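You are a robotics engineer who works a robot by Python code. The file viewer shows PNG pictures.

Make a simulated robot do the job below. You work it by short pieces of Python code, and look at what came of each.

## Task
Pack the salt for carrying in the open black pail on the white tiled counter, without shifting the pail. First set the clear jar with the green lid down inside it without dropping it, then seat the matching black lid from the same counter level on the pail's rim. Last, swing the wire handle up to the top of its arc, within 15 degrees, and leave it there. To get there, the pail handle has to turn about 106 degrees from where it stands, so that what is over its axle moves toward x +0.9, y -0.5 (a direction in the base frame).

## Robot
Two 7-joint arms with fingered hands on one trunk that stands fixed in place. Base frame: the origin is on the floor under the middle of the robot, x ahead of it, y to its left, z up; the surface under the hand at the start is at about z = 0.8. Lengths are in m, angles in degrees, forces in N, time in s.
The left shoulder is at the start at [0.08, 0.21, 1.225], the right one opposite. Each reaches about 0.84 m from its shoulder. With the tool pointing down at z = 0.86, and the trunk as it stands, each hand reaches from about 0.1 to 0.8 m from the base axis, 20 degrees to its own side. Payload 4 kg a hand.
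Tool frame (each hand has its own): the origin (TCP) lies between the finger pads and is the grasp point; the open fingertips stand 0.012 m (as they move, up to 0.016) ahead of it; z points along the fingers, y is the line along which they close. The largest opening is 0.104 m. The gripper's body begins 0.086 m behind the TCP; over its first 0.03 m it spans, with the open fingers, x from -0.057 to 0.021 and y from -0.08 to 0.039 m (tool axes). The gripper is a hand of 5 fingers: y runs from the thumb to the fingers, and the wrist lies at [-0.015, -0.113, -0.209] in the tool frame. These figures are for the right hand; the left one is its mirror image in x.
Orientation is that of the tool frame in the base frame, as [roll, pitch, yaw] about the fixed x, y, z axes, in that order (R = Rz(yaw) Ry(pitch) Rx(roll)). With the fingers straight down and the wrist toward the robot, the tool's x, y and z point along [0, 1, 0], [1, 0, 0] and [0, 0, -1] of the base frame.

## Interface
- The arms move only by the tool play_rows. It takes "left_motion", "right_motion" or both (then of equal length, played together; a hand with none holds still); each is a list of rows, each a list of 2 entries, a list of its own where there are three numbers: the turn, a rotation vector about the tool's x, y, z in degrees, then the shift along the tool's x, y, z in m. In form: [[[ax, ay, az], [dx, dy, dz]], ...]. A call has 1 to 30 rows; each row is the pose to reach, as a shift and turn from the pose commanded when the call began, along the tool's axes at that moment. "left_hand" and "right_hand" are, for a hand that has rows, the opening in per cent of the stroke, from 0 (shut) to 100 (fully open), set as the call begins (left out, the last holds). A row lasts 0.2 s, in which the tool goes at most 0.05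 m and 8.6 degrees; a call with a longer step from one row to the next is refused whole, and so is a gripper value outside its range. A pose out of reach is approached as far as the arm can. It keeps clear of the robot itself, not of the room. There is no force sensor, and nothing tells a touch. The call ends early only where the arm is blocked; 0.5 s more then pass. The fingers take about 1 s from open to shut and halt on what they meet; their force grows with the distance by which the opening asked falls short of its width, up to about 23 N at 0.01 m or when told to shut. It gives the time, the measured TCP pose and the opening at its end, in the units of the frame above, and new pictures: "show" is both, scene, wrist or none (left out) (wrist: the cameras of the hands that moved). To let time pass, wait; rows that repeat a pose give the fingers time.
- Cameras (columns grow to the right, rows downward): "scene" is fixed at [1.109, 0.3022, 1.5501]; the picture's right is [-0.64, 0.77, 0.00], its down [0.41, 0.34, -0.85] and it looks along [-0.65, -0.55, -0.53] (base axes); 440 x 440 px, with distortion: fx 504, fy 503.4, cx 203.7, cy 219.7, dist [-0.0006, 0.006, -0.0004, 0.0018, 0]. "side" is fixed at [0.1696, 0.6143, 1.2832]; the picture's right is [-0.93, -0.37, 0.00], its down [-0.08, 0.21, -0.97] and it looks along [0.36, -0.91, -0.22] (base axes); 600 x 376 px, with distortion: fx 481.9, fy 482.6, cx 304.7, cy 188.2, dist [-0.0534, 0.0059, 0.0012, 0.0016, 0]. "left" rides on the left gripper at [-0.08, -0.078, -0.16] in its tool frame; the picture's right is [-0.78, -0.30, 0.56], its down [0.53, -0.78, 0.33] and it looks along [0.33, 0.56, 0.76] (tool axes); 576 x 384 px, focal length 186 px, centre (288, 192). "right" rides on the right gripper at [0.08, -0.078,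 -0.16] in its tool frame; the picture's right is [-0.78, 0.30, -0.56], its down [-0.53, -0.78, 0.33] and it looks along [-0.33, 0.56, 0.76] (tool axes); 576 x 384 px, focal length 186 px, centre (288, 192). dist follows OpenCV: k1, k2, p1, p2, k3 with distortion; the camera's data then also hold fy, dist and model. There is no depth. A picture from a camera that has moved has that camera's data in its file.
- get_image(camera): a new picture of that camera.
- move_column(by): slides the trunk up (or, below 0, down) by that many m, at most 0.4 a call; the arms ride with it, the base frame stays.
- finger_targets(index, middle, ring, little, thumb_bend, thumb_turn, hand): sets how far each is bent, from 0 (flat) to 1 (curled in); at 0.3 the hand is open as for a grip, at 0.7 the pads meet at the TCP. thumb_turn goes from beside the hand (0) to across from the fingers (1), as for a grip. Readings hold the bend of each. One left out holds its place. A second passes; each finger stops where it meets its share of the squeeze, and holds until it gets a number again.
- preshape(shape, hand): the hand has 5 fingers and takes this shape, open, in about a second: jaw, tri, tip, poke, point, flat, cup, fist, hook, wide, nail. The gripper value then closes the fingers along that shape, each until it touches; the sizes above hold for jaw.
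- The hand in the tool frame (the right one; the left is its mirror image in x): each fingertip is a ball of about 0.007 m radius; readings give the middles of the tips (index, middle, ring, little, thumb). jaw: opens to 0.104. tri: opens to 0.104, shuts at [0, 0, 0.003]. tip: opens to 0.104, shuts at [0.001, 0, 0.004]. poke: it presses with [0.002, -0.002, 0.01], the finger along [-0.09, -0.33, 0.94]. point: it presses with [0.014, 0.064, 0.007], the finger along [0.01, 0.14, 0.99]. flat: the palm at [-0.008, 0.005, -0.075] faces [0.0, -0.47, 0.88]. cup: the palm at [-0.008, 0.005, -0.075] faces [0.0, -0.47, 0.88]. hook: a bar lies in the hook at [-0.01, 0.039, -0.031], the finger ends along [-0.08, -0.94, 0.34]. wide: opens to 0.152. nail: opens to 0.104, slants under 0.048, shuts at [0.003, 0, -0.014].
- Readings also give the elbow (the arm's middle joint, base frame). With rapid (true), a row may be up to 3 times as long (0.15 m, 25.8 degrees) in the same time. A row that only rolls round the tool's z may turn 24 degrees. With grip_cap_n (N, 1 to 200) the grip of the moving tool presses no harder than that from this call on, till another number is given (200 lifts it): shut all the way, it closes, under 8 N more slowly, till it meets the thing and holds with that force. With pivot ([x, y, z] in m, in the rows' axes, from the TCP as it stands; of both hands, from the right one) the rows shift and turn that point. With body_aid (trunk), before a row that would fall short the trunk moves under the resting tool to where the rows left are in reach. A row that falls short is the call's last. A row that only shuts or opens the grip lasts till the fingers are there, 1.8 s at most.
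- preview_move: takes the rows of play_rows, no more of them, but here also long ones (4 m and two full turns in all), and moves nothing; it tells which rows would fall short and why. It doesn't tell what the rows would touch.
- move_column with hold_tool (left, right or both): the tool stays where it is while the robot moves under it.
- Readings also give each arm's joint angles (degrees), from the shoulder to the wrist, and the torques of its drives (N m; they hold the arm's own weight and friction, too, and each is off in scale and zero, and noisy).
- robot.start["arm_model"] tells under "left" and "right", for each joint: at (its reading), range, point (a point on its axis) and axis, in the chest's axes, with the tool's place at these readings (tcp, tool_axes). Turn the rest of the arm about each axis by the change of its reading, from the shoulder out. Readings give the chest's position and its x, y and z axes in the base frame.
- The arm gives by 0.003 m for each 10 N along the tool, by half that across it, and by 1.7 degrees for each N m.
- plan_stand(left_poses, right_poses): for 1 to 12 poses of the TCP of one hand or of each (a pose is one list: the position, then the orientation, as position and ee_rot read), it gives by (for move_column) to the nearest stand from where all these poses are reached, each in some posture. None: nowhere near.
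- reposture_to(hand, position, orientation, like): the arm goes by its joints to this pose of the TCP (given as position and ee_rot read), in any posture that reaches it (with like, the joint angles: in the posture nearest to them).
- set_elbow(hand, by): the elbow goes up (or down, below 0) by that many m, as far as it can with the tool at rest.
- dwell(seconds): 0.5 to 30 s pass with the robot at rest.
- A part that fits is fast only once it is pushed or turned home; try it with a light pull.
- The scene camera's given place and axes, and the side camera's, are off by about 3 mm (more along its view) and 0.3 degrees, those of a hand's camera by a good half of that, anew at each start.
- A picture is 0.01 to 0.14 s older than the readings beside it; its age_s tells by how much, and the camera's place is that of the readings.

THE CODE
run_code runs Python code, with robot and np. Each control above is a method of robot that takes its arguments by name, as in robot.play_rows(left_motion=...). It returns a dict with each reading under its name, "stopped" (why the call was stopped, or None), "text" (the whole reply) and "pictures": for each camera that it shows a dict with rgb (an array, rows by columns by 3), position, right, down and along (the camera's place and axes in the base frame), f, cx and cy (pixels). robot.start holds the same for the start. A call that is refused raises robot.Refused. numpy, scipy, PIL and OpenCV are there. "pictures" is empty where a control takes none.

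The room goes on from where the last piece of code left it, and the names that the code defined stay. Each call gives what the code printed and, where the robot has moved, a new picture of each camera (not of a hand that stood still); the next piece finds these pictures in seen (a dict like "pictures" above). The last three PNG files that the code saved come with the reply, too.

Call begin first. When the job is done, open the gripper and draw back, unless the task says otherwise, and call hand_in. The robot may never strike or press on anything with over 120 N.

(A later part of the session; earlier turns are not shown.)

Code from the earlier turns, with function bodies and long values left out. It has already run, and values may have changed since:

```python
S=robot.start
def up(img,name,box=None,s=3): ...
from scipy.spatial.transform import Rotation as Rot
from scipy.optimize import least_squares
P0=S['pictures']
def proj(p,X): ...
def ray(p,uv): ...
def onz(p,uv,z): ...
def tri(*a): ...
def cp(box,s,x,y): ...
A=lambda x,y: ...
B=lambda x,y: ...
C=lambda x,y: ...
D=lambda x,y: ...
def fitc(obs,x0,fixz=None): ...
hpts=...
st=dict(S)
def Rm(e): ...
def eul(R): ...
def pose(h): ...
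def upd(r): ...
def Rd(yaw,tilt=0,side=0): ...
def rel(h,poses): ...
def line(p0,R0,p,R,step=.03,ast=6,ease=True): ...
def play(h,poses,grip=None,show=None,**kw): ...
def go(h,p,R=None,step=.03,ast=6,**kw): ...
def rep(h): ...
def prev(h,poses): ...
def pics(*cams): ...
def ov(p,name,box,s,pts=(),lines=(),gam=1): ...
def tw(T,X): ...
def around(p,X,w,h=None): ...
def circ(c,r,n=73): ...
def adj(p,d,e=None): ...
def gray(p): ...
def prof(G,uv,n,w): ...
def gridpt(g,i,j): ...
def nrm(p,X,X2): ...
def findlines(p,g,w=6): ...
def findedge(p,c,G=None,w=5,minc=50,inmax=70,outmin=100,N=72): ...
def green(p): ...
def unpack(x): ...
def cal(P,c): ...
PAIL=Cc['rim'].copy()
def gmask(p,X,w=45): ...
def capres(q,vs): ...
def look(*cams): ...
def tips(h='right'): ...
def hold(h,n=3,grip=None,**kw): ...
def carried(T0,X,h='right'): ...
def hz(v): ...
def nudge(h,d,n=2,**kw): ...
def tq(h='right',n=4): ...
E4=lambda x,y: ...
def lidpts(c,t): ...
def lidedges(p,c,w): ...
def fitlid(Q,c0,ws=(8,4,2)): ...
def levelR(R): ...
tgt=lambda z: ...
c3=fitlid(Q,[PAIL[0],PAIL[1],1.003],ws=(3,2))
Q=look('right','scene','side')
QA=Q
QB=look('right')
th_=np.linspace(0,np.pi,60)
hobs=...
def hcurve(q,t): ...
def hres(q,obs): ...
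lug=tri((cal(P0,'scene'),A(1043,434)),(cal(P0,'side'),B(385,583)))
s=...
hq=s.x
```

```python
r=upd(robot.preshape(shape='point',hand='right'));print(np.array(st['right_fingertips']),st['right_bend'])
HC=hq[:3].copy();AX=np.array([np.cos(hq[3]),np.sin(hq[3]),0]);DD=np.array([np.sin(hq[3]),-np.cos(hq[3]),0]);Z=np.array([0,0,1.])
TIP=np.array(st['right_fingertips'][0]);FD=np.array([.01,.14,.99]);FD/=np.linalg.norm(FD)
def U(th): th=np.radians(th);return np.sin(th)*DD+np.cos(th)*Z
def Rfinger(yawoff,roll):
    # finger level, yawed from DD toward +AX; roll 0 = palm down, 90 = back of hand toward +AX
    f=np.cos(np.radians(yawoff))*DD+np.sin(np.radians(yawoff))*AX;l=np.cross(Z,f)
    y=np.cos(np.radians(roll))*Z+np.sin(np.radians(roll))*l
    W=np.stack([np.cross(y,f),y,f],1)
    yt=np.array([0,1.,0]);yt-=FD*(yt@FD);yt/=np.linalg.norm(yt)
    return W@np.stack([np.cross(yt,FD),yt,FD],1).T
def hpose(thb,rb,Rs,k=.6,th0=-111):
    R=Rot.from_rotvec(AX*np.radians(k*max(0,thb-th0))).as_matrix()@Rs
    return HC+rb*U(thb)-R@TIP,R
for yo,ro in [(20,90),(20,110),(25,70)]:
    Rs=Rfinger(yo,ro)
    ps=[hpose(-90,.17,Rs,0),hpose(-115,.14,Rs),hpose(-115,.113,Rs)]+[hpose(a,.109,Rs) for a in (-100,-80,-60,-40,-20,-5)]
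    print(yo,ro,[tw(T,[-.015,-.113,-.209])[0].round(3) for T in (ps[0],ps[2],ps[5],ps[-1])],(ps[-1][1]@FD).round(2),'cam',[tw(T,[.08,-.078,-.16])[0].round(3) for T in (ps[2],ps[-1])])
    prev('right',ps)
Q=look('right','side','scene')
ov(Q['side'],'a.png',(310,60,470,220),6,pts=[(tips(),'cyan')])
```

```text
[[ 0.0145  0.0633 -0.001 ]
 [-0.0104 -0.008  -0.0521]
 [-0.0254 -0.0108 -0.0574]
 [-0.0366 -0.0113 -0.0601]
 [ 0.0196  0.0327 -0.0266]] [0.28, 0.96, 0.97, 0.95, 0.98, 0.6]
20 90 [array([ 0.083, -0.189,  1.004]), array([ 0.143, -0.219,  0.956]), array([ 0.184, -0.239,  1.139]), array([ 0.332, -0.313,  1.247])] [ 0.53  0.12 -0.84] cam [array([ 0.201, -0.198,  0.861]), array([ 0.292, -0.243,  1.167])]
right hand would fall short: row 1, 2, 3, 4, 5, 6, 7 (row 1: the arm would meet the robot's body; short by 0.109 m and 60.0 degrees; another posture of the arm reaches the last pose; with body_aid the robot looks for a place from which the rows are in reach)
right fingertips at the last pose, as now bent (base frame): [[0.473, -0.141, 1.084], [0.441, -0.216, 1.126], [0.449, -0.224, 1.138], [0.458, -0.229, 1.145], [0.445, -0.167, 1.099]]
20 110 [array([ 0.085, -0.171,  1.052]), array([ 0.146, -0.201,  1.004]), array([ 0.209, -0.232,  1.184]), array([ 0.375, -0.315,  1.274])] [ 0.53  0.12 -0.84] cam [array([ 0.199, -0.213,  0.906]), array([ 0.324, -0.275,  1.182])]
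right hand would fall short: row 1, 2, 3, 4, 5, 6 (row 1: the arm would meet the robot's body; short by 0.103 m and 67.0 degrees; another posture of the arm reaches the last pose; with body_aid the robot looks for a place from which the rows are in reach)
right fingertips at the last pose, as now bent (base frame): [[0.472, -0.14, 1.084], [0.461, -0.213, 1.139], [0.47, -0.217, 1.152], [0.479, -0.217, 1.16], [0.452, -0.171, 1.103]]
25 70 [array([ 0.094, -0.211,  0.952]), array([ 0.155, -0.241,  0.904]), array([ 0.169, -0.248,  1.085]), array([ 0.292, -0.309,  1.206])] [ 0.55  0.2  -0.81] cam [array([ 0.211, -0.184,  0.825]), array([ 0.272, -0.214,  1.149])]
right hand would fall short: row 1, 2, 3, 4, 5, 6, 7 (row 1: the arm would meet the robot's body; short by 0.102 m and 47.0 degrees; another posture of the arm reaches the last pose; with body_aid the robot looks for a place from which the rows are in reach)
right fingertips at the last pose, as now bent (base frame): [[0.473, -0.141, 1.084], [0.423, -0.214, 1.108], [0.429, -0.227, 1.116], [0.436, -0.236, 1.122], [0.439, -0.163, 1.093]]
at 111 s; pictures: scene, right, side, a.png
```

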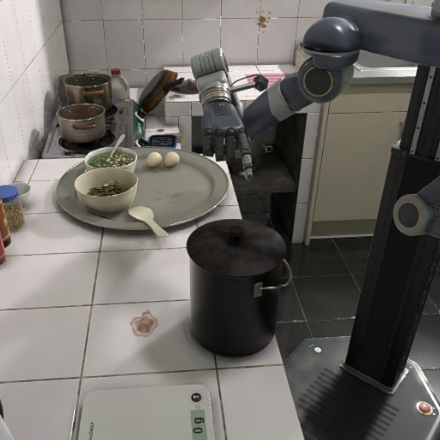

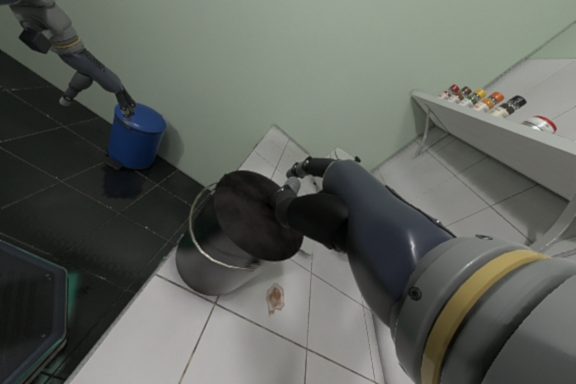

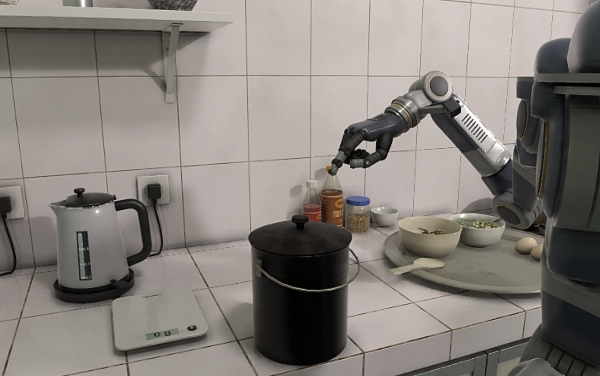

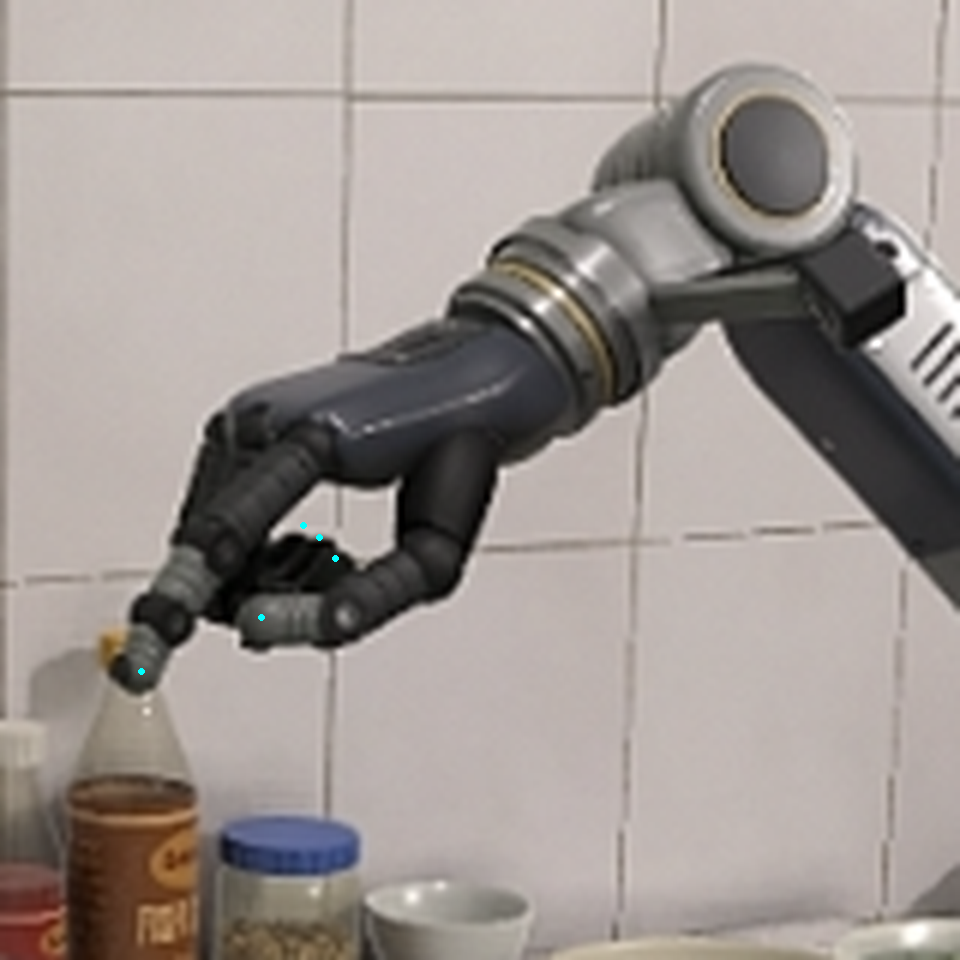

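```python
AM=S['arm_model']
def fk(h,q):
    m=AM[h];R=np.eye(3);t=np.zeros(3);pts=[]
    for i in range(7):
        p=np.array(m['point'][i]);pts.append(R@p+t)
        Ri=Rot.from_rotvec(np.array(m['axis'][i])*np.radians(q[i]-m['at'][i])).as_matrix()
        t=t+R@(p-Ri@p);R=R@Ri
    C=np.array(st['chest axes']).T;c=np.array(st['chest position'])
    return c+C@(R@np.array(m['tcp'])+t),C@R@np.array(m['tool_axes']).T,np.array([c+C@p for p in pts])
for h in('left','right'):
    f=fk(h,st[h+'_joint angles']);print(f[0],st[h+'_position'],eul(f[1]),f[2][3],st[h+'_elbow'])
def ik(h,T,q0,w=.002):
    rg=np.array(AM[h]['range'])
    def r(q):
        p,R,_=fk(h,q);return np.r_[(p-T[0])*100,Rot.from_matrix(T[1].T@R).as_rotvec()*20,(q-q0)*w*.1]
    s=least_squares(r,np.clip(q0,rg[:,0]+3,rg[:,1]-3),bounds=(rg[:,0]+2,rg[:,1]-2));return s.x,np.linalg.norm(s.fun[:6])
TIP=np.array([-.0145,.0633,-.001]);FD=np.array([-.01,.14,.99]);FD/=np.linalg.norm(FD)
for yo,ro in [(0,-90),(-10,-90),(-10,-60),(-15,-110)]:
    Rs=Rfinger(yo,ro)
    ps=[hpose(-115,.15,Rs),hpose(-115,.113,Rs)]+[hpose(a,.109,Rs) for a in (-80,-40,-5)]
    print(yo,ro)
    q=np.array([80,50,-80,110,40,-60,-40.])
    for T in ps:
        q,e=ik('left',T,q);P=fk('left',q)[2];print('  ',q.round(0),round(e,3),'elbow',P[3].round(2),'wrist',P[5].round(2))
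```

```text
[0.2974 0.3202 0.7795] [0.3009, 0.3186, 0.7798] [179.5928   0.3323  90.0327] [0.0655 0.0605 0.9631] [0.0677, 0.0603, 0.9653]
[ 0.3966 -0.2186  1.1013] [0.4001, -0.2211, 1.1012] [160.0816   0.0063 139.99  ] [ 0.1066 -0.4439  1.0377] [0.1098, -0.4427, 1.0368]
0 -90
   [  78.   42. -145.  108.   59.   21. -124.] 0.0 elbow [0.11 0.42 1.01] wrist [0.22 0.15 0.94]
   [  74.   38. -135.  107.   60.   14. -124.] 0.0 elbow [0.12 0.4  1.  ] wrist [0.25 0.13 0.96]
   [  76.   18. -111.  125.   35.  -44.  -96.] 0.0 elbow [0.08 0.31 0.94] wrist [0.26 0.13 1.09]
   [ 25.  64. -68. 113.  59. -66. -52.] 0.0 elbow [0.31 0.34 1.09] wrist [0.35 0.08 1.24]
   [  7.  79. -58.  78.  80. -80. -59.] 0.0 elbow [0.37 0.27 1.16] wrist [0.47 0.02 1.3 ]
-10 -90
   [  76.   43. -136.  104.   10.   19.  -71.] 0.0 elbow [0.12 0.42 1.01] wrist [0.26 0.17 0.94]
   [  67.   43. -126.  102.   12.   16.  -68.] 0.0 elbow [0.15 0.41 1.01] wrist [0.29 0.15 0.96]
   [  53.   63. -111.  119.   31.  -12.  -52.] 0.0 elbow [0.23 0.44 1.09] wrist [0.3  0.15 1.09]
   [ 35.  80. -84. 108.  85. -40. -64.] 0.0 elbow [0.31 0.4  1.17] wrist [0.38 0.11 1.22]
   [ 16.  87. -75.  75. 106. -63. -70.] 0.0 elbow [0.36 0.31 1.2 ] wrist [0.5  0.05 1.28]
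-10 -60
   [ 105.   22. -135.   95.  125.  -41. -170.] 4.683 elbow [0.03 0.33 0.95] wrist [0.29 0.18 0.92]
   [ 105.   15. -131.   92.  121.  -43. -170.] 3.286 elbow [0.04 0.29 0.94] wrist [0.31 0.16 0.92]
   [ 105.   20. -134.  114.   85.  -29. -122.] 0.0 elbow [0.03 0.32 0.95] wrist [0.28 0.15 1.01]
   [ 105.  -40. -108.  118.   23.  -96.  -97.] 0.0 elbow [0.11 0.02 0.99] wrist [0.33 0.13 1.16]
   [ 105.  -64. -111.  106.  -12.  -97.  -94.] 4.257 elbow [ 0.13 -0.05  1.09] wrist [0.37 0.06 1.22]
-15 -110
   [  66.   51. -130.  111.    5.    6.  -75.] 0.0 elbow [0.16 0.44 1.04] wrist [0.27 0.16 0.99]
   [  57.   53. -121.  108.    8.    3.  -72.] 0.0 elbow [0.2  0.43 1.05] wrist [0.3  0.15 1.  ]
   [  42.   85. -111.  118.   35.   -9.  -52.] 0.0 elbow [0.29 0.42 1.2 ] wrist [0.33 0.14 1.13]
   [ 28.  83. -79.  98. 100. -51. -92.] 0.0 elbow [0.33 0.37 1.18] wrist [0.42 0.09 1.24]
   [  8.  90. -74.  60. 115. -75. -97.] 0.0 elbow [0.37 0.27 1.22] wrist [0.54 0.03 1.29]
at 111 s; pictures: none, as the robot has not moved
```

```python
Rv=Rd(140,-42);pv=[.45,-.36,1.04]
print(ik('right',(np.array(pv),Rv),np.array(st['right_joint angles'])),tw((np.array(pv),Rv),[[.08,-.078,-.16],[-.015,-.113,-.209],[.014,.063,0]]))
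prev('right',[([.43,-.32,1.10],Rd(140,-25)),(pv,Rv)])
def Rstart(yo,ro,pitch): return Rot.from_rotvec(AX*np.radians(pitch)).as_matrix()@Rfinger(yo,ro)
for yo,ro,pt in [(-10,-90,15),(-15,-80,20),(-20,-70,25)]:
    Rs=Rstart(yo,ro,pt)
    ps=[hpose(-105,.18,Rs,0),hpose(-118,.117,Rs,.42)]+[hpose(a,.109,Rs,.42) for a in (-80,-40,-5)]
    print(yo,ro,pt)
    q=np.array([60,55,-100,115,30,-30,-60.])
    for T in ps:
        q,e=ik('left',T,q);P=fk('left',q)[2];print('  ',q.round(0),round(e,3),'elbow',P[3].round(2),'wrist',P[5].round(2))
    prev('left',[([.30,.25,.95],Rd(60))]+ps)
```

```text
(array([ 82.2982,  41.0791, -43.3341,  83.1241, 107.0566, -89.4532,
       -66.7588]), np.float64(1.200820808466866e-05)) [[ 0.2826 -0.435   1.1067]
 [ 0.3176 -0.5411  1.1197]
 [ 0.4694 -0.3151  1.0822]]
every row is in reach
right fingertips at the last pose, as now bent (base frame): [[0.469, -0.314, 1.083], [0.431, -0.397, 1.073], [0.439, -0.411, 1.075], [0.447, -0.42, 1.077], [0.439, -0.342, 1.082]]
-10 -90 15
   [  75.   53. -136.  119.   22.    1.  -68.] 0.0 elbow [0.13 0.46 1.06] wrist [0.24 0.18 1.01]
   [  58.   52. -121.  108.   26.    1.  -64.] 0.0 elbow [0.19 0.43 1.05] wrist [0.3  0.15 1.  ]
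   [  47.   71. -107.  118.   46.  -17.  -51.] 0.0 elbow [0.26 0.43 1.13] wrist [0.32 0.14 1.11]
   [ 34.  82. -85. 106.  89. -40. -64.] 0.0 elbow [0.31 0.39 1.18] wrist [0.39 0.1  1.22]
   [ 18.  88. -77.  79. 105. -58. -71.] 0.0 elbow [0.36 0.32 1.21] wrist [0.48 0.06 1.27]
every row is in reach
left fingertips at the last pose, as now bent (base frame): [[0.484, -0.14, 1.085], [0.497, -0.148, 1.093], [0.508, -0.154, 1.105], [0.513, -0.152, 1.129], [0.542, -0.039, 1.085]]
-15 -80 20
   [ 101.   34. -134.  114.   98.  -33. -145.] 0.0 elbow [0.03 0.38 0.98] wrist [0.26 0.19 0.99]
   [  79.   23. -111.  102.   92.  -37. -140.] 0.0 elbow [0.08 0.34 0.95] wrist [0.32 0.16 0.99]
   [ 55.  35. -88. 114.  72. -46. -92.] 0.0 elbow [0.16 0.36 0.98] wrist [0.34 0.15 1.1 ]
   [ 32.  61. -70. 104.  83. -56. -64.] 0.0 elbow [0.29 0.37 1.07] wrist [0.4  0.12 1.2 ]
   [ 17.  74. -63.  79.  95. -67. -62.] 0.0 elbow [0.35 0.31 1.13] wrist [0.49 0.07 1.25]
every row is in reach
left fingertips at the last pose, as now bent (base frame): [[0.484, -0.139, 1.083], [0.499, -0.145, 1.089], [0.513, -0.149, 1.099], [0.521, -0.144, 1.122], [0.529, -0.032, 1.065]]
-20 -70 25
   [  63.   63. -135.  109.   31.   19.  -42.] 0.0 elbow [0.19 0.46 1.1 ] wrist [0.28 0.2  0.98]
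   [  48.   62. -125.   97.   34.   20.  -37.] 0.0 elbow [0.25 0.42 1.09] wrist [0.34 0.17 0.97]
   [  44.   82. -118.  110.   47.    8.  -21.] 0.0 elbow [0.28 0.43 1.19] wrist [0.35 0.16 1.08]
   [  25.  118. -127.  102.   52.   22.   22.] 0.0 elbow [0.31 0.34 1.37] wrist [0.41 0.13 1.18]
   [  10.  122. -135.   79.   28.   38.   68.] 0.0 elbow [0.32 0.27 1.39] wrist [0.5  0.09 1.23]
every row is in reach
left fingertips at the last pose, as now bent (base frame): [[0.483, -0.138, 1.081], [0.5, -0.141, 1.084], [0.515, -0.143, 1.092], [0.527, -0.136, 1.112], [0.511, -0.029, 1.049]]
at 111 s; pictures: scene, side
```

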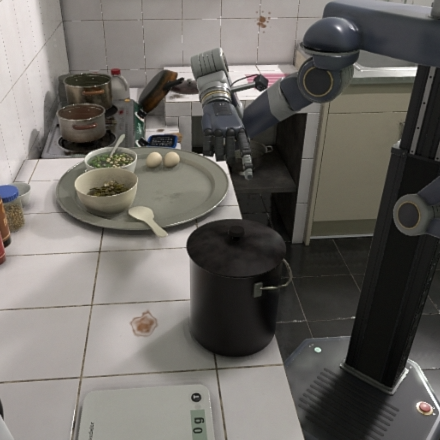

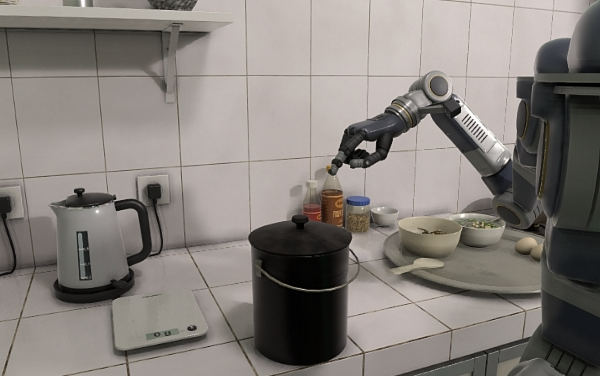

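```python
go('right',[.43,-.32,1.10],Rd(140,-25),step=.025)
go('right',pv,Rv,step=.02,ast=4);print(st['right_elbow'])
upd(robot.preshape(shape='point',hand='left'));print(np.array(st['left_fingertips']))
TIP=np.array(st['left_fingertips'][0])
Rs=Rstart(-6,-90,12);K=.45
pre=hpose(-105,.18,Rs,0)
ps=[pre,hpose(-118,.117,Rs,K)]+[hpose(a,.109,Rs,K) for a in (-80,-40,-5)]
prev('left',[([.30,.25,.95],Rd(60))]+ps)
go('left',[.30,.25,.95],Rd(60),step=.03);print(st['left_elbow'])
p0,R0=pose('left');path=line(p0,R0,pre[0],pre[1],.02,6)
print(len(path),np.array([tw(T,TIP)[0] for T in path[::3]]))
prev('left',path[:30])
```

```text
right [0.4295, -0.3192, 1.099] [154.8, 0.0, 140.1] open 0.0959 J [82.0, 53.8, -46.4, 99.9, 101.8, -89.4, -42.4] t 113.2
right [0.4504, -0.3614, 1.0396] [138.1, 0.2, 139.9] open 0.0959 J [83.4, 40.9, -44.2, 84.0, 107.3, -89.2, -66.9] t 114.9
[0.0893, -0.3966, 0.988]
[[-0.0142  0.0636 -0.0013]
 [ 0.009  -0.0066 -0.0551]
 [ 0.0254 -0.0109 -0.0574]
 [ 0.0379 -0.0098 -0.0603]
 [-0.0176  0.032  -0.027 ]]
every row is in reach
left fingertips at the last pose, as now bent (base frame): [[0.474, -0.141, 1.085], [0.497, -0.075, 1.145], [0.509, -0.077, 1.155], [0.518, -0.082, 1.164], [0.472, -0.106, 1.106]]
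left [0.2997, 0.2502, 0.9509] [-179.8, 0.1, 60.0] open 0.0003 J [-58.2, -39.3, 82.8, 137.1, 61.1, -86.6, -20.2] t 121.4
[-0.0382, 0.3628, 0.9976]
21 [[ 0.3477  0.2002  0.9527]
 [ 0.346   0.1554  0.957 ]
 [ 0.3419  0.1075  0.9588]
 [ 0.3365  0.0621  0.9571]
 [ 0.331   0.0196  0.9521]
 [ 0.3269 -0.0198  0.9441]
 [ 0.3251 -0.0565  0.9336]]
every row is in reach
left fingertips at the last pose, as now bent (base frame): [[0.328, -0.068, 0.929], [0.31, 0.017, 0.964], [0.309, 0.021, 0.98], [0.308, 0.021, 0.992], [0.316, -0.027, 0.931]]
at 121 s; pictures: scene, right, left, side
```

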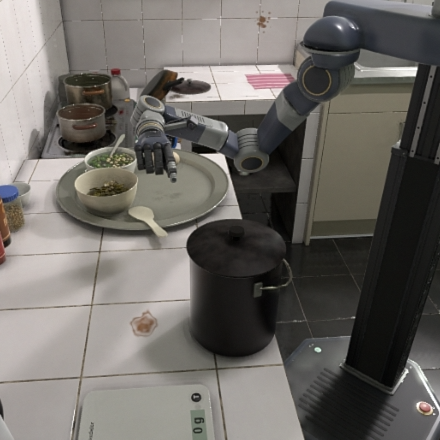

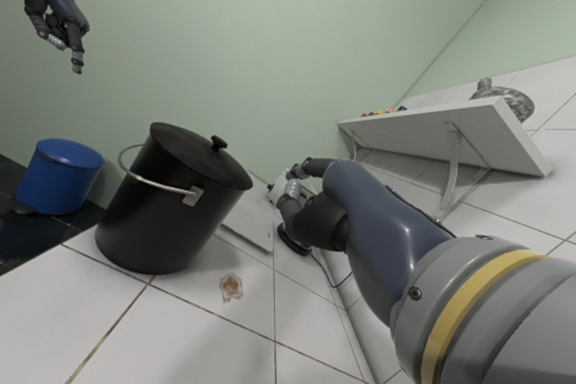

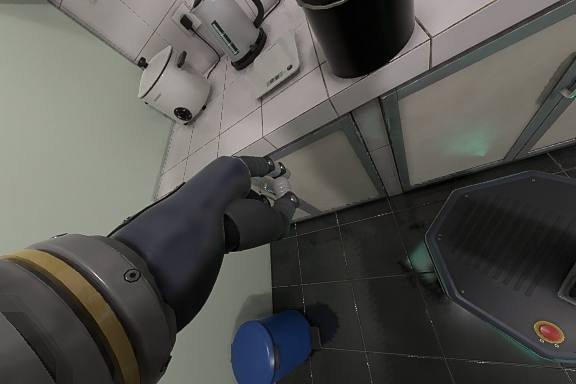

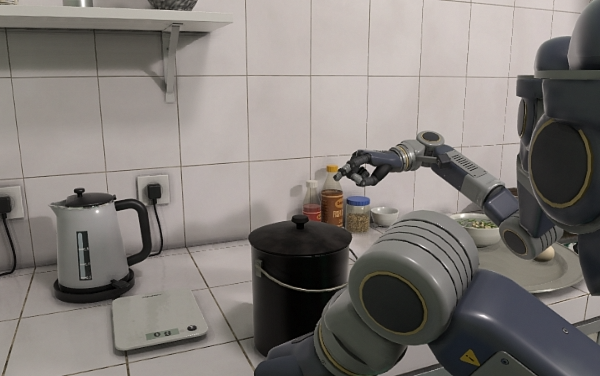

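```python
play('left',path);rep('left');print(st['left_elbow'],tips('left'))
def rball(th):
    return float(np.interp(th,[-118,-111,-100,-90,-80,-60,-45,0],[.1175,.1115,.109,.109,.110,.110,.107,.107]))
sw=[hpose(a,rball(a),Rs,K) for a in np.arange(-118,-3,4.)]
prev('left',sw)
Q=look('right','left','scene')
HL=[(hcurve(hq,th_),'red')]
ov(Q['right'],'a.png',(0,40,280,280),4,pts=[(tips('left'),'cyan')],lines=HL,gam=.7)
ov(Q['left'],'b.png',(170,40,450,280),4,pts=[(tips('left'),'cyan')],lines=HL,gam=.7)
```

```text
left [0.3559, -0.0121, 0.9443] [-178.3, -78.7, -25.9] open 0.0003 J [-93.8, -47.5, 36.9, 119.9, 33.9, 1.0, -90.7] t 125.8
[0.0826, 0.4398, 1.0382] [[ 0.3275 -0.0682  0.9301]
 [ 0.31    0.016   0.9653]
 [ 0.3085  0.02    0.9807]
 [ 0.3069  0.0204  0.9938]
 [ 0.3159 -0.0278  0.932 ]]
every row is in reach
left fingertips at the last pose, as now bent (base frame): [[0.472, -0.141, 1.081], [0.493, -0.075, 1.144], [0.503, -0.077, 1.157], [0.511, -0.081, 1.166], [0.47, -0.105, 1.103]]
at 126 s; pictures: scene, left, side, a.png, b.png
```

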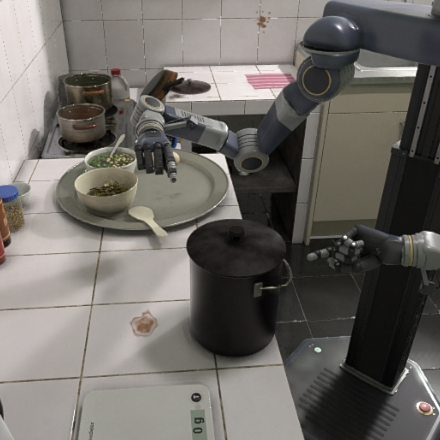

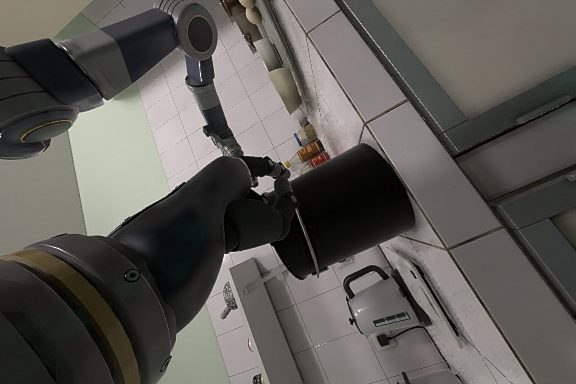

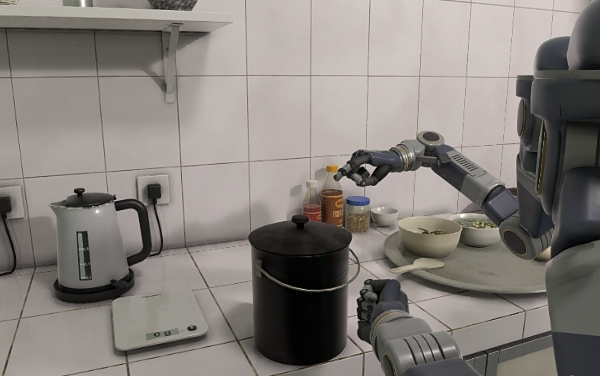

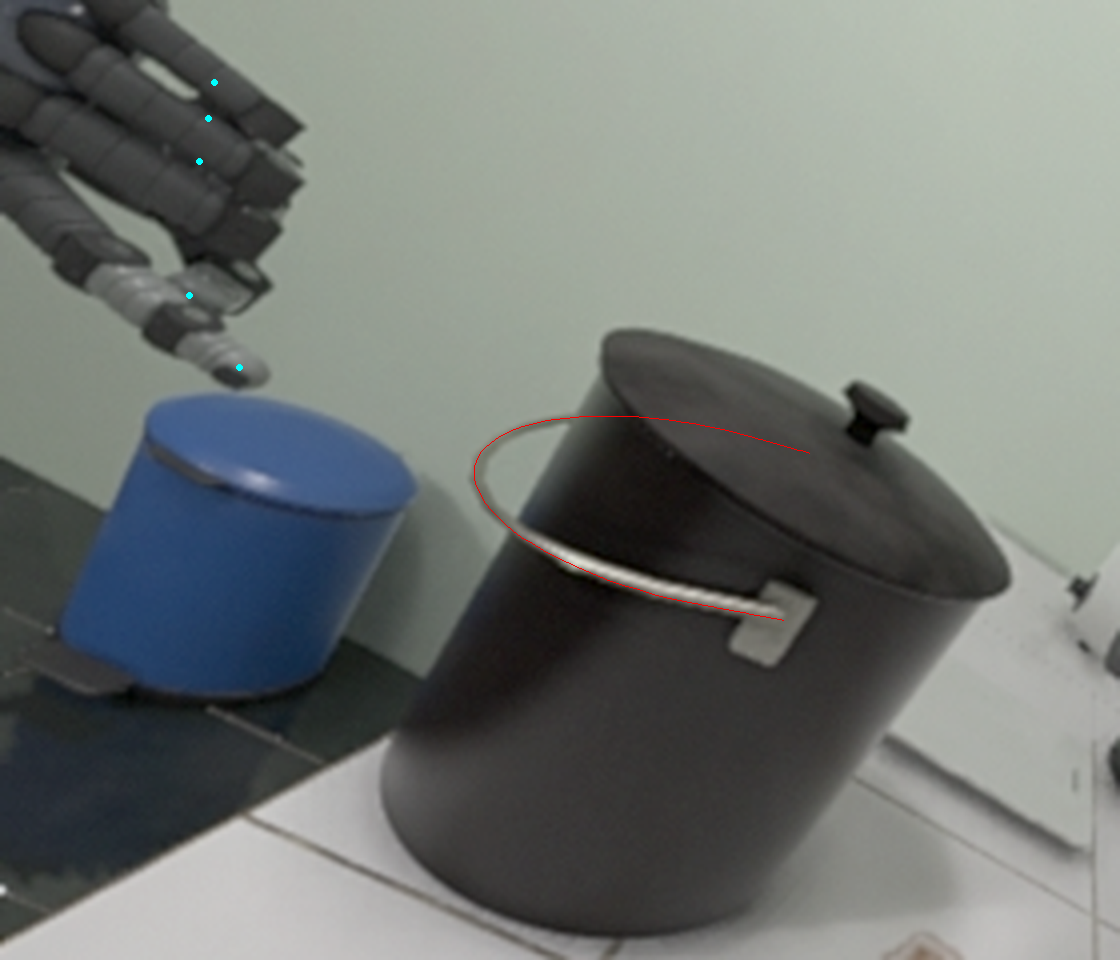

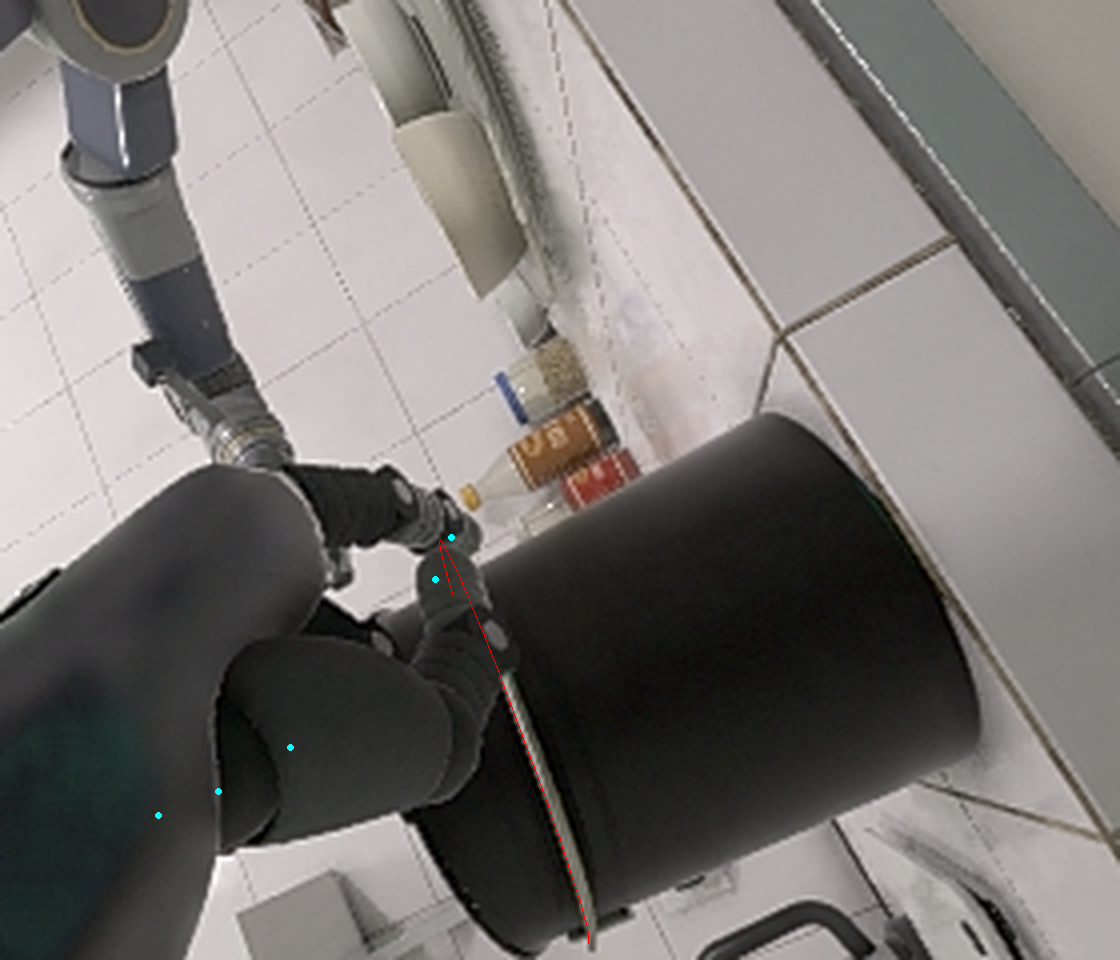

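```python
far=(pre[0]+np.array([.02,.30,.05]),pre[1])
qf,e=ik('left',far,np.array([70,50,-90,115,60,-50,-80.]));print(qf,e,fk('left',qf)[2][[3,5]])
prev('left',[(pre[0]+np.array([-.01,.08,0]),pre[1]),far])
```

```text
[ 105.       15.842   -54.5538  100.2853  100.5397 -110.8317 -156.4027] 2.216499427355161e-05 [[0.0457 0.2746 0.9339]
 [0.2381 0.474  1.0507]]
every row is in reach
left fingertips at the last pose, as now bent (base frame): [[0.348, 0.232, 0.978], [0.331, 0.317, 1.014], [0.329, 0.321, 1.03], [0.329, 0.321, 1.042], [0.337, 0.273, 0.98]]
at 126 s; pictures: scene, side
```

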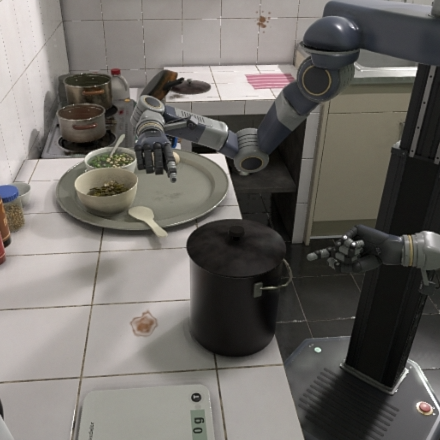

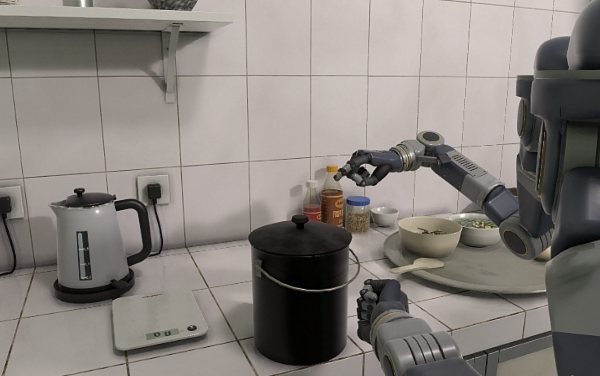

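```python
ql=np.array([75,60,-110,95,40,-20,-60.])
pf,Rf,Pf=fk('left',ql);print(pf,eul(Rf),Pf[[3,5]],tw((pf,Rf),TIP))
q=ql.copy()
for T in line(pf,Rf,pre[0],pre[1],.06,12,False):
    q,e=ik('left',T,q);print(q.round(0),round(e,3),tw(T,TIP)[0].round(3))
prev('left',[(pre[0]+np.array([-.01,.08,0]),pre[1]),(pf,Rf)])
```

```text
[0.5586 0.268  0.8698] [-157.6082  -55.2693   -5.1546] [[0.1295 0.4697 1.0815]
 [0.3757 0.3098 1.0169]] [[0.5641 0.2079 0.845 ]]
[  80.   59. -115.  103.   37.  -16.  -62.] 0.0 [0.525 0.16  0.86 ]
[  84.   57. -121.  109.   35.  -12.  -65.] 0.0 [0.485 0.113 0.875]
[  86.   56. -127.  113.   31.   -8.  -68.] 0.0 [0.445 0.066 0.889]
[  88.   54. -133.  117.   28.   -4.  -71.] 0.0 [0.405 0.02  0.903]
[  87.   51. -138.  119.   25.   -2.  -74.] 0.0 [ 0.365 -0.024  0.916]
[  86.   47. -142.  120.   21.    0.  -78.] 0.0 [ 0.325 -0.069  0.93 ]
every row is in reach
left fingertips at the last pose, as now bent (base frame): [[0.566, 0.209, 0.844], [0.519, 0.257, 0.909], [0.522, 0.257, 0.925], [0.527, 0.255, 0.936], [0.536, 0.231, 0.862]]
at 126 s; pictures: scene, side
```

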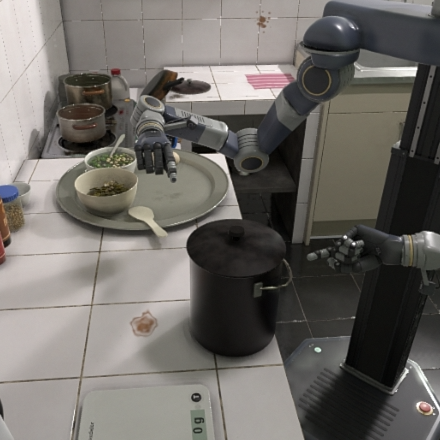

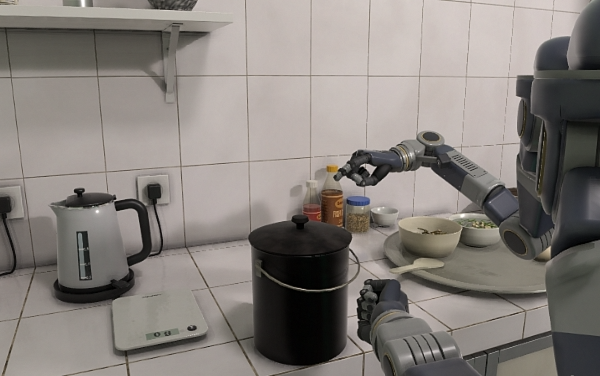

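```python
pf2=np.array([.49,.32,1.0]);Rf2=Rot.from_rotvec([0,0,np.radians(15)]).as_matrix()@Rf
q2,e=ik('left',(pf2,Rf2),ql);print(q2.round(0),e,fk('left',q2)[2][[3,5]])
assert e<.01 and q2[1]>30
go('left',pre[0]+np.array([-.01,.08,0]),pre[1],step=.02)
go('left',pf2,Rf2,step=.025);print(st['left_elbow'])
if st['left_joint angles'][1]<20:
    r=upd(robot.reposture_to(hand='left',position=pf2.tolist(),orientation=eul(Rf2).tolist(),like=q2.tolist()));rep('left');print(st['left_elbow'])
```

```text
[ 90.  66. -98. 122.  37. -46. -45.] 8.753143049138192e-06 [[0.0603 0.4868 1.1081]
 [0.3025 0.3131 1.1472]]
left [0.3449, 0.0674, 0.9422] [-178.9, -78.6, -25.6] open 0.0003 J [-89.3, -66.5, 34.1, 120.5, 17.6, 18.4, -67.6] t 127.7
left [0.4914, 0.3214, 1.0025] [-157.5, -55.2, 9.5] open 0.0003 J [-89.0, -44.4, 95.1, 121.7, -140.5, 59.7, 111.8] t 131.1
[0.0578, 0.4169, 1.0079]
Traceback (most recent call last):
  File "code38", line 8, in <module>
    r=upd(robot.reposture_to(hand='left',position=pf2.tolist(),orientation=eul(Rf2).tolist(),like=q2.tolist()));rep('left');print(st['left_elbow'])
          ~~~~~~~~~~~~~~~~~~^^^^^^^^^^^^^^^^^^^^^^^^^^^^^^^^^^^^^^^^^^^^^^^^^^^^^^^^^^^^^^^^^^^^^^^^^^^^^^^^^^
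Refused: it found no way there; nothing moved
at 131 s; pictures: scene, left, side
```

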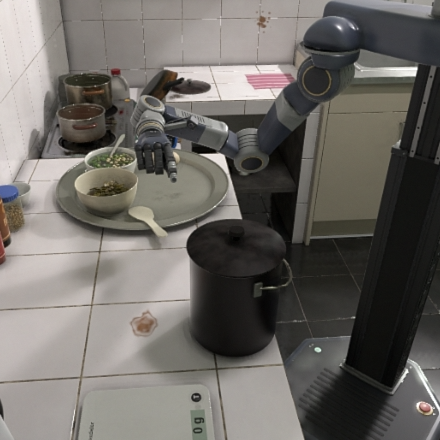

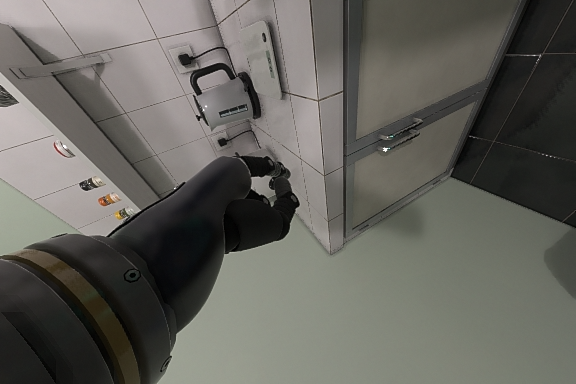

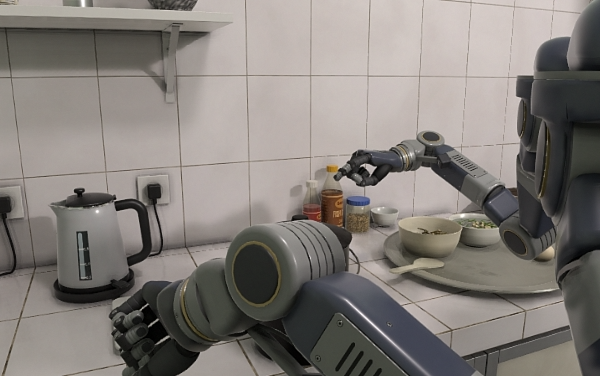

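```python
W1=np.array([-89,0,114,108,-140,0,112.]);W2=np.array([80,0,-55,108,37,0,-65.]);W3=np.array([75,55,-95,115,40,-35,-55.])
qc=np.array(st['left_joint angles'])
for a,b in ((qc,W1),(W1,W2),(W2,W3)):
    print([fk('left',a+(b-a)*t)[0].round(2).tolist() for t in np.linspace(0,1,5)])
def repo(q):
    p,R,_=fk('left',q)
    try:
        upd(robot.reposture_to(hand='left',position=p.tolist(),orientation=eul(R).tolist(),like=list(map(float,q))));rep('left');print(st['left_elbow']);return True
    except robot.Refused as e: print('refused',e);return False
repo(W1) and repo(W2) and repo(W3)
```

```text
[[0.49, 0.32, 1.0], [0.53, 0.32, 1.04], [0.55, 0.34, 1.07], [0.55, 0.38, 1.08], [0.52, 0.42, 1.07]]
[[0.52, 0.42, 1.07], [0.52, 0.42, 1.07], [0.52, 0.42, 1.07], [0.52, 0.42, 1.07], [0.52, 0.42, 1.07]]
[[0.52, 0.42, 1.07], [0.57, 0.34, 1.11], [0.58, 0.26, 1.11], [0.57, 0.2, 1.06], [0.54, 0.19, 1.0]]
refused it found no way there; nothing moved
at 131 s; pictures: scene, side
```

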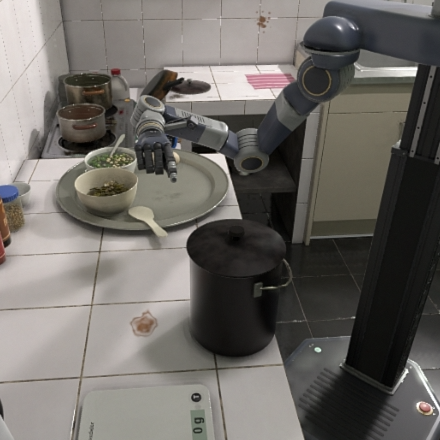

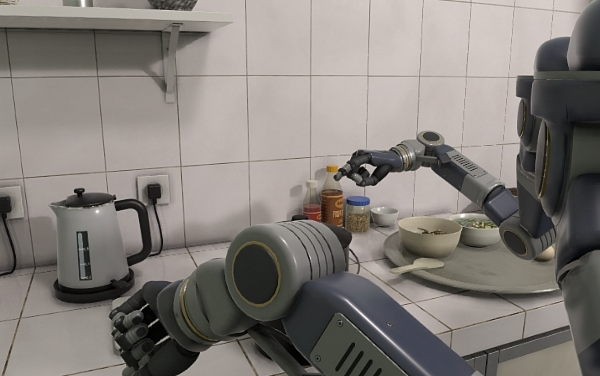

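```python
steps=[[-70,-25,88,115,-120,35,95],[-30,-15,50,110,-70,20,45],[20,12,0,110,-10,-15,-15],[60,35,-55,112,30,-30,-50],list(W3)]
qc=np.array(st['left_joint angles']);a=qc
for b in steps:
    b=np.array(b,float);print([tw(fk('left',a+(b-a)*t)[:2],TIP)[0].round(2).tolist() for t in (0,.5,1)]);a=b
for b in steps:
    if not repo(np.array(b,float)): break
```

```text
[[0.51, 0.27, 0.98], [0.52, 0.25, 0.99], [0.54, 0.27, 1.03]]
[[0.54, 0.27, 1.03], [0.53, 0.25, 1.04], [0.54, 0.28, 1.06]]
[[0.54, 0.28, 1.06], [0.57, 0.35, 1.14], [0.6, 0.38, 1.19]]
[[0.6, 0.38, 1.19], [0.62, 0.3, 1.24], [0.62, 0.22, 1.19]]
[[0.62, 0.22, 1.19], [0.6, 0.14, 1.11], [0.54, 0.12, 0.99]]
left [0.5133, 0.3251, 1.0144] [140.8, -53.2, 67.4] open 0.0003 J [-80.7, -66.5, 68.2, 115.4, -28.2, -11.4, 35.1] t 134.2
[0.015, 0.4826, 1.1153]
left [0.5106, 0.323, 1.0248] [111.2, -39.5, 97.1] open 0.0003 J [-73.8, -52.3, 58.0, 110.6, -99.9, -27.8, 101.9] t 136.5
[-0.0064, 0.4385, 1.0499]
refused it found no way there; nothing moved
at 136 s; pictures: scene, left, side
```

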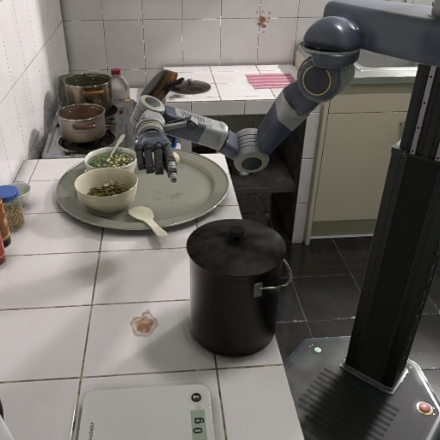

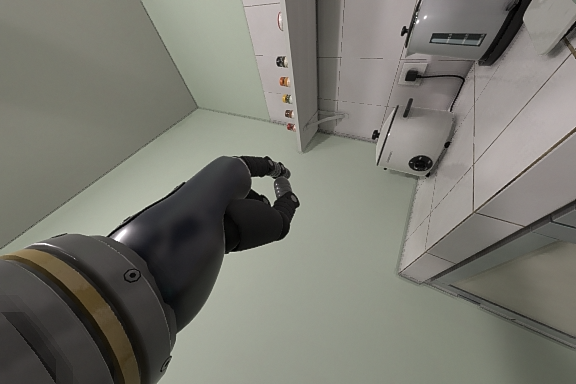

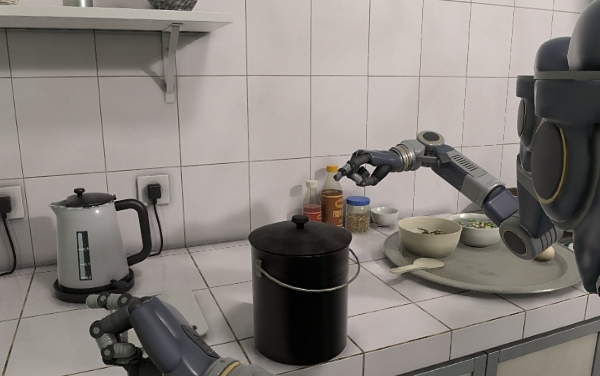

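```python
upd(robot.set_elbow(hand='left',by=-.15));rep('left');print(st['left_elbow'])
p,R,_=fk('left',np.array([15,35,-5,80,0,-25,-20.]));print(p,eul(R),tw((p,R),TIP))
prev('left',[(p,R)])
```

```text
left [0.5102, 0.3213, 1.0236] [110.9, -39.2, 97.3] open 0.0003 J [-59.2, -35.0, 61.2, 110.6, -145.1, -10.7, 134.9] t 137.8
[-0.0273, 0.356, 0.9836]
[0.7189 0.3401 1.0737] [127.0407 -22.7939 100.8887] [[0.7618 0.3147 1.1157]]
left hand would fall short: row 1 (row 1: joint 1 at its end (1 is at the shoulder); short by 0.089 m and 10.0 degrees; another posture of the arm reaches the last pose; with body_aid the robot looks for a place from which the rows are in reach)
left fingertips at the last pose, as now bent (base frame): [[0.763, 0.316, 1.116], [0.671, 0.329, 1.105], [0.662, 0.341, 1.112], [0.658, 0.351, 1.119], [0.723, 0.308, 1.106]]
at 138 s; pictures: scene, side
```

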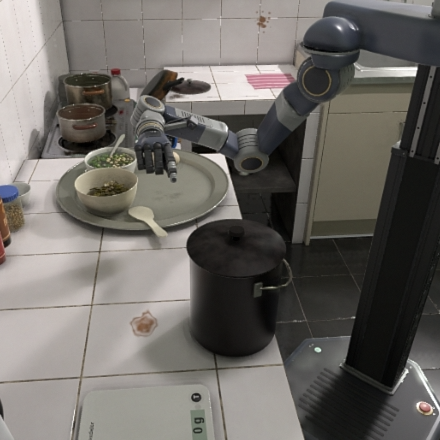

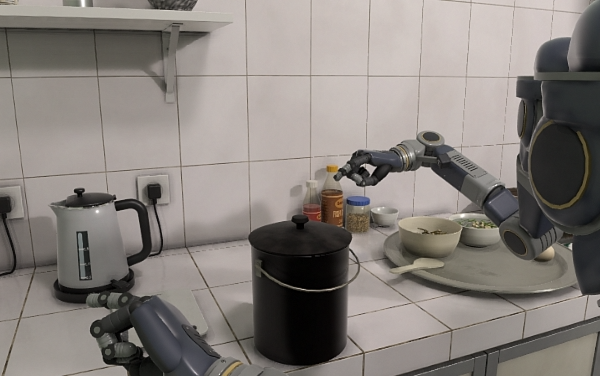

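```python
for q in ([15,35,-5,80,0,-25,-20],[30,45,-25,85,10,-35,-15],[10,50,0,70,0,-40,-20],[40,60,-45,85,40,-45,-20]):
    q=np.array(q,float);print(tw(fk('left',q)[:2],TIP))
    if repo(q): break
```

```text
[[0.7618 0.3147 1.1157]]
refused it found no way there; nothing moved
[[0.7545 0.2996 1.1951]]
refused it found no way there; nothing moved
[[0.8082 0.3063 1.1426]]
refused it found no way there; nothing moved
[[0.7383 0.2002 1.1975]]
refused it found no way there; nothing moved
at 138 s; pictures: scene, side
```

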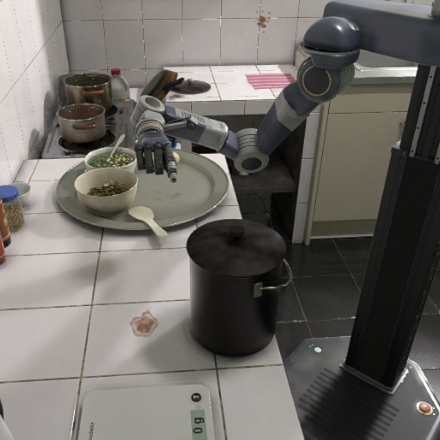

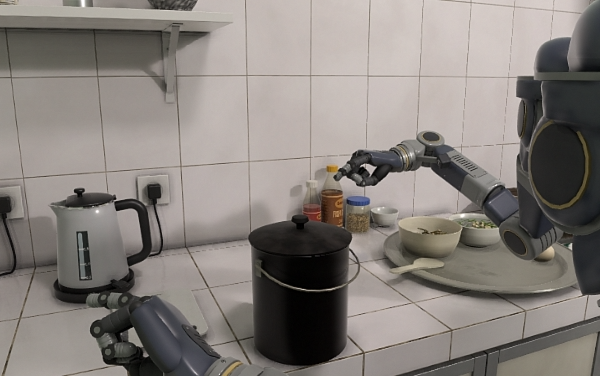

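```python
def pv_(poses):
    t=robot.preview_move(left_motion=rel('left',poses))['text'];return t.split('\n')[0]
off=np.array([0,.16,.05])
cands={'up':[([.45,.32,1.15],Rd(90,-20)),([.56,.17,1.32],Rd(90))],
'down':[([.36,.32,.85],Rd(90)),([.36,.32,1.15],Rd(90)),([.56,.17,1.32],Rd(90))],
'dry':[(pre[0]+off,pre[1])]+[(T[0]+off,T[1]) for T in sw[::4]],
'fwd':[([.55,.22,1.05],Rd(90,-60)),([.72,.2,1.15],Rd(90,-60))],
'side':[([.45,.5,1.0],Rd(130,-50)),([.6,.55,1.15],Rd(120,-50))],
'low':[([.45,.36,.85],Rd(100,-30)),([.5,.42,.85],Rd(110,-30)),([.62,.45,1.1],Rd(105,-30))]}
for k,c in cands.items(): print(k,pv_(c))
```

```text
up left hand would fall short: row 2 (row 2: joint 1, 2 at its end (1 is at the shoulder); short by 0.241 m and 19.0 degrees; another posture of the arm reaches the last pose; with body_aid the robot looks for a place from which the rows are in reach)
down left hand would fall short: row 2, 3 (row 2: joint 1, 2, 6 at its end (1 is at the shoulder); short by 0.024 m and 0.0 degrees; another posture of the arm reaches the last pose; with body_aid the robot looks for a place from which the rows are in reach)
dry left hand would fall short: row 1, 2, 3, 4, 5, 6, 7, 8, 9 (row 1: joint 2, 5 at its end (1 is at the shoulder); short by 0.104 m and 33.0 degrees; another posture of the arm reaches the last pose; with body_aid the robot looks for a place from which the rows are in reach)
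fwd every row is in reach
side every row is in reach
low every row is in reach
at 138 s; pictures: scene, side
```

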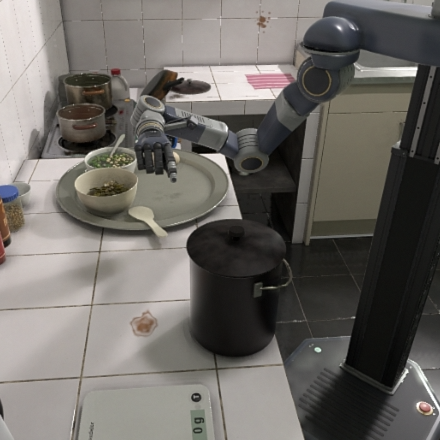

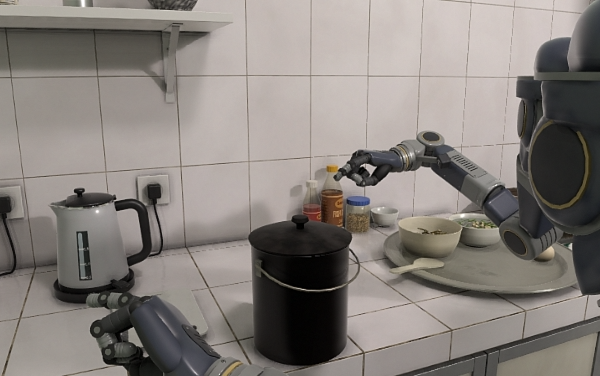

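```python
for p,R in cands['fwd']:
    go('left',p,R,step=.02,ast=4);print(st['left_elbow'])
```

```text
left [0.5495, 0.2213, 1.0519] [120.2, -0.1, 89.9] open 0.0003 J [-28.3, -4.3, 33.3, 115.7, -162.1, 15.7, 165.7] t 140.6
[0.0388, 0.2189, 0.9267]
left [0.7197, 0.199, 1.149] [120.1, -0.2, 89.8] open 0.0003 J [-28.2, 44.4, 43.7, 87.7, -162.8, 31.0, 136.7] t 143.3
[0.2511, 0.1031, 0.9998]
at 143 s; pictures: scene, left, side
```

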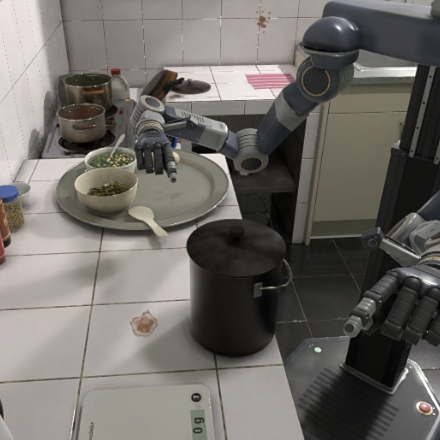

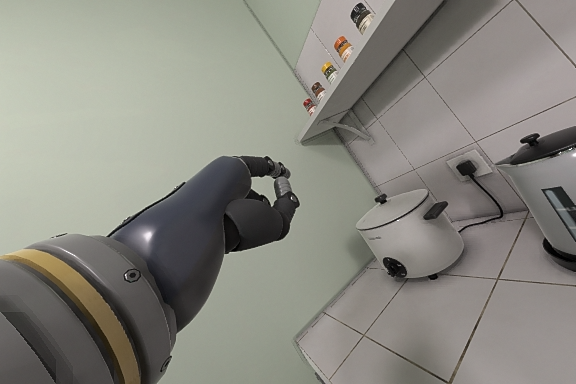

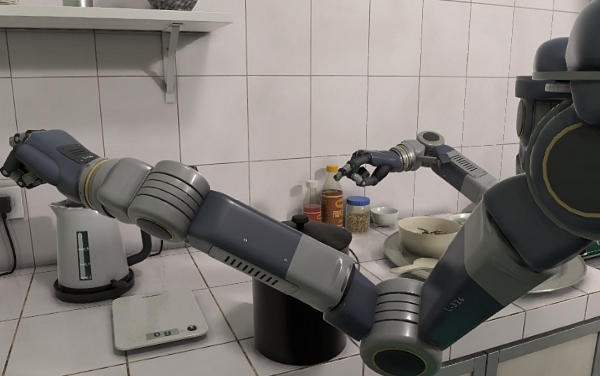

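```python
for q in ([40,60,-45,85,40,-45,-20],[30,45,-25,85,10,-35,-15],[35,65,-55,90,50,-45,-30],[25,55,-30,85,20,-50,0]):
    q=np.array(q,float);print(tw(fk('left',q)[:2],TIP))
    if repo(q): break
```

```text
[[0.7409 0.1985 1.1969]]
left [0.707, 0.2423, 1.1654] [138.4, -26.3, 72.0] open 0.0003 J [54.1, 88.7, -84.6, 85.6, 38.3, -23.8, 24.0] t 148.4
[0.2394, 0.4647, 1.2189]
at 148 s; pictures: scene, left, side
```

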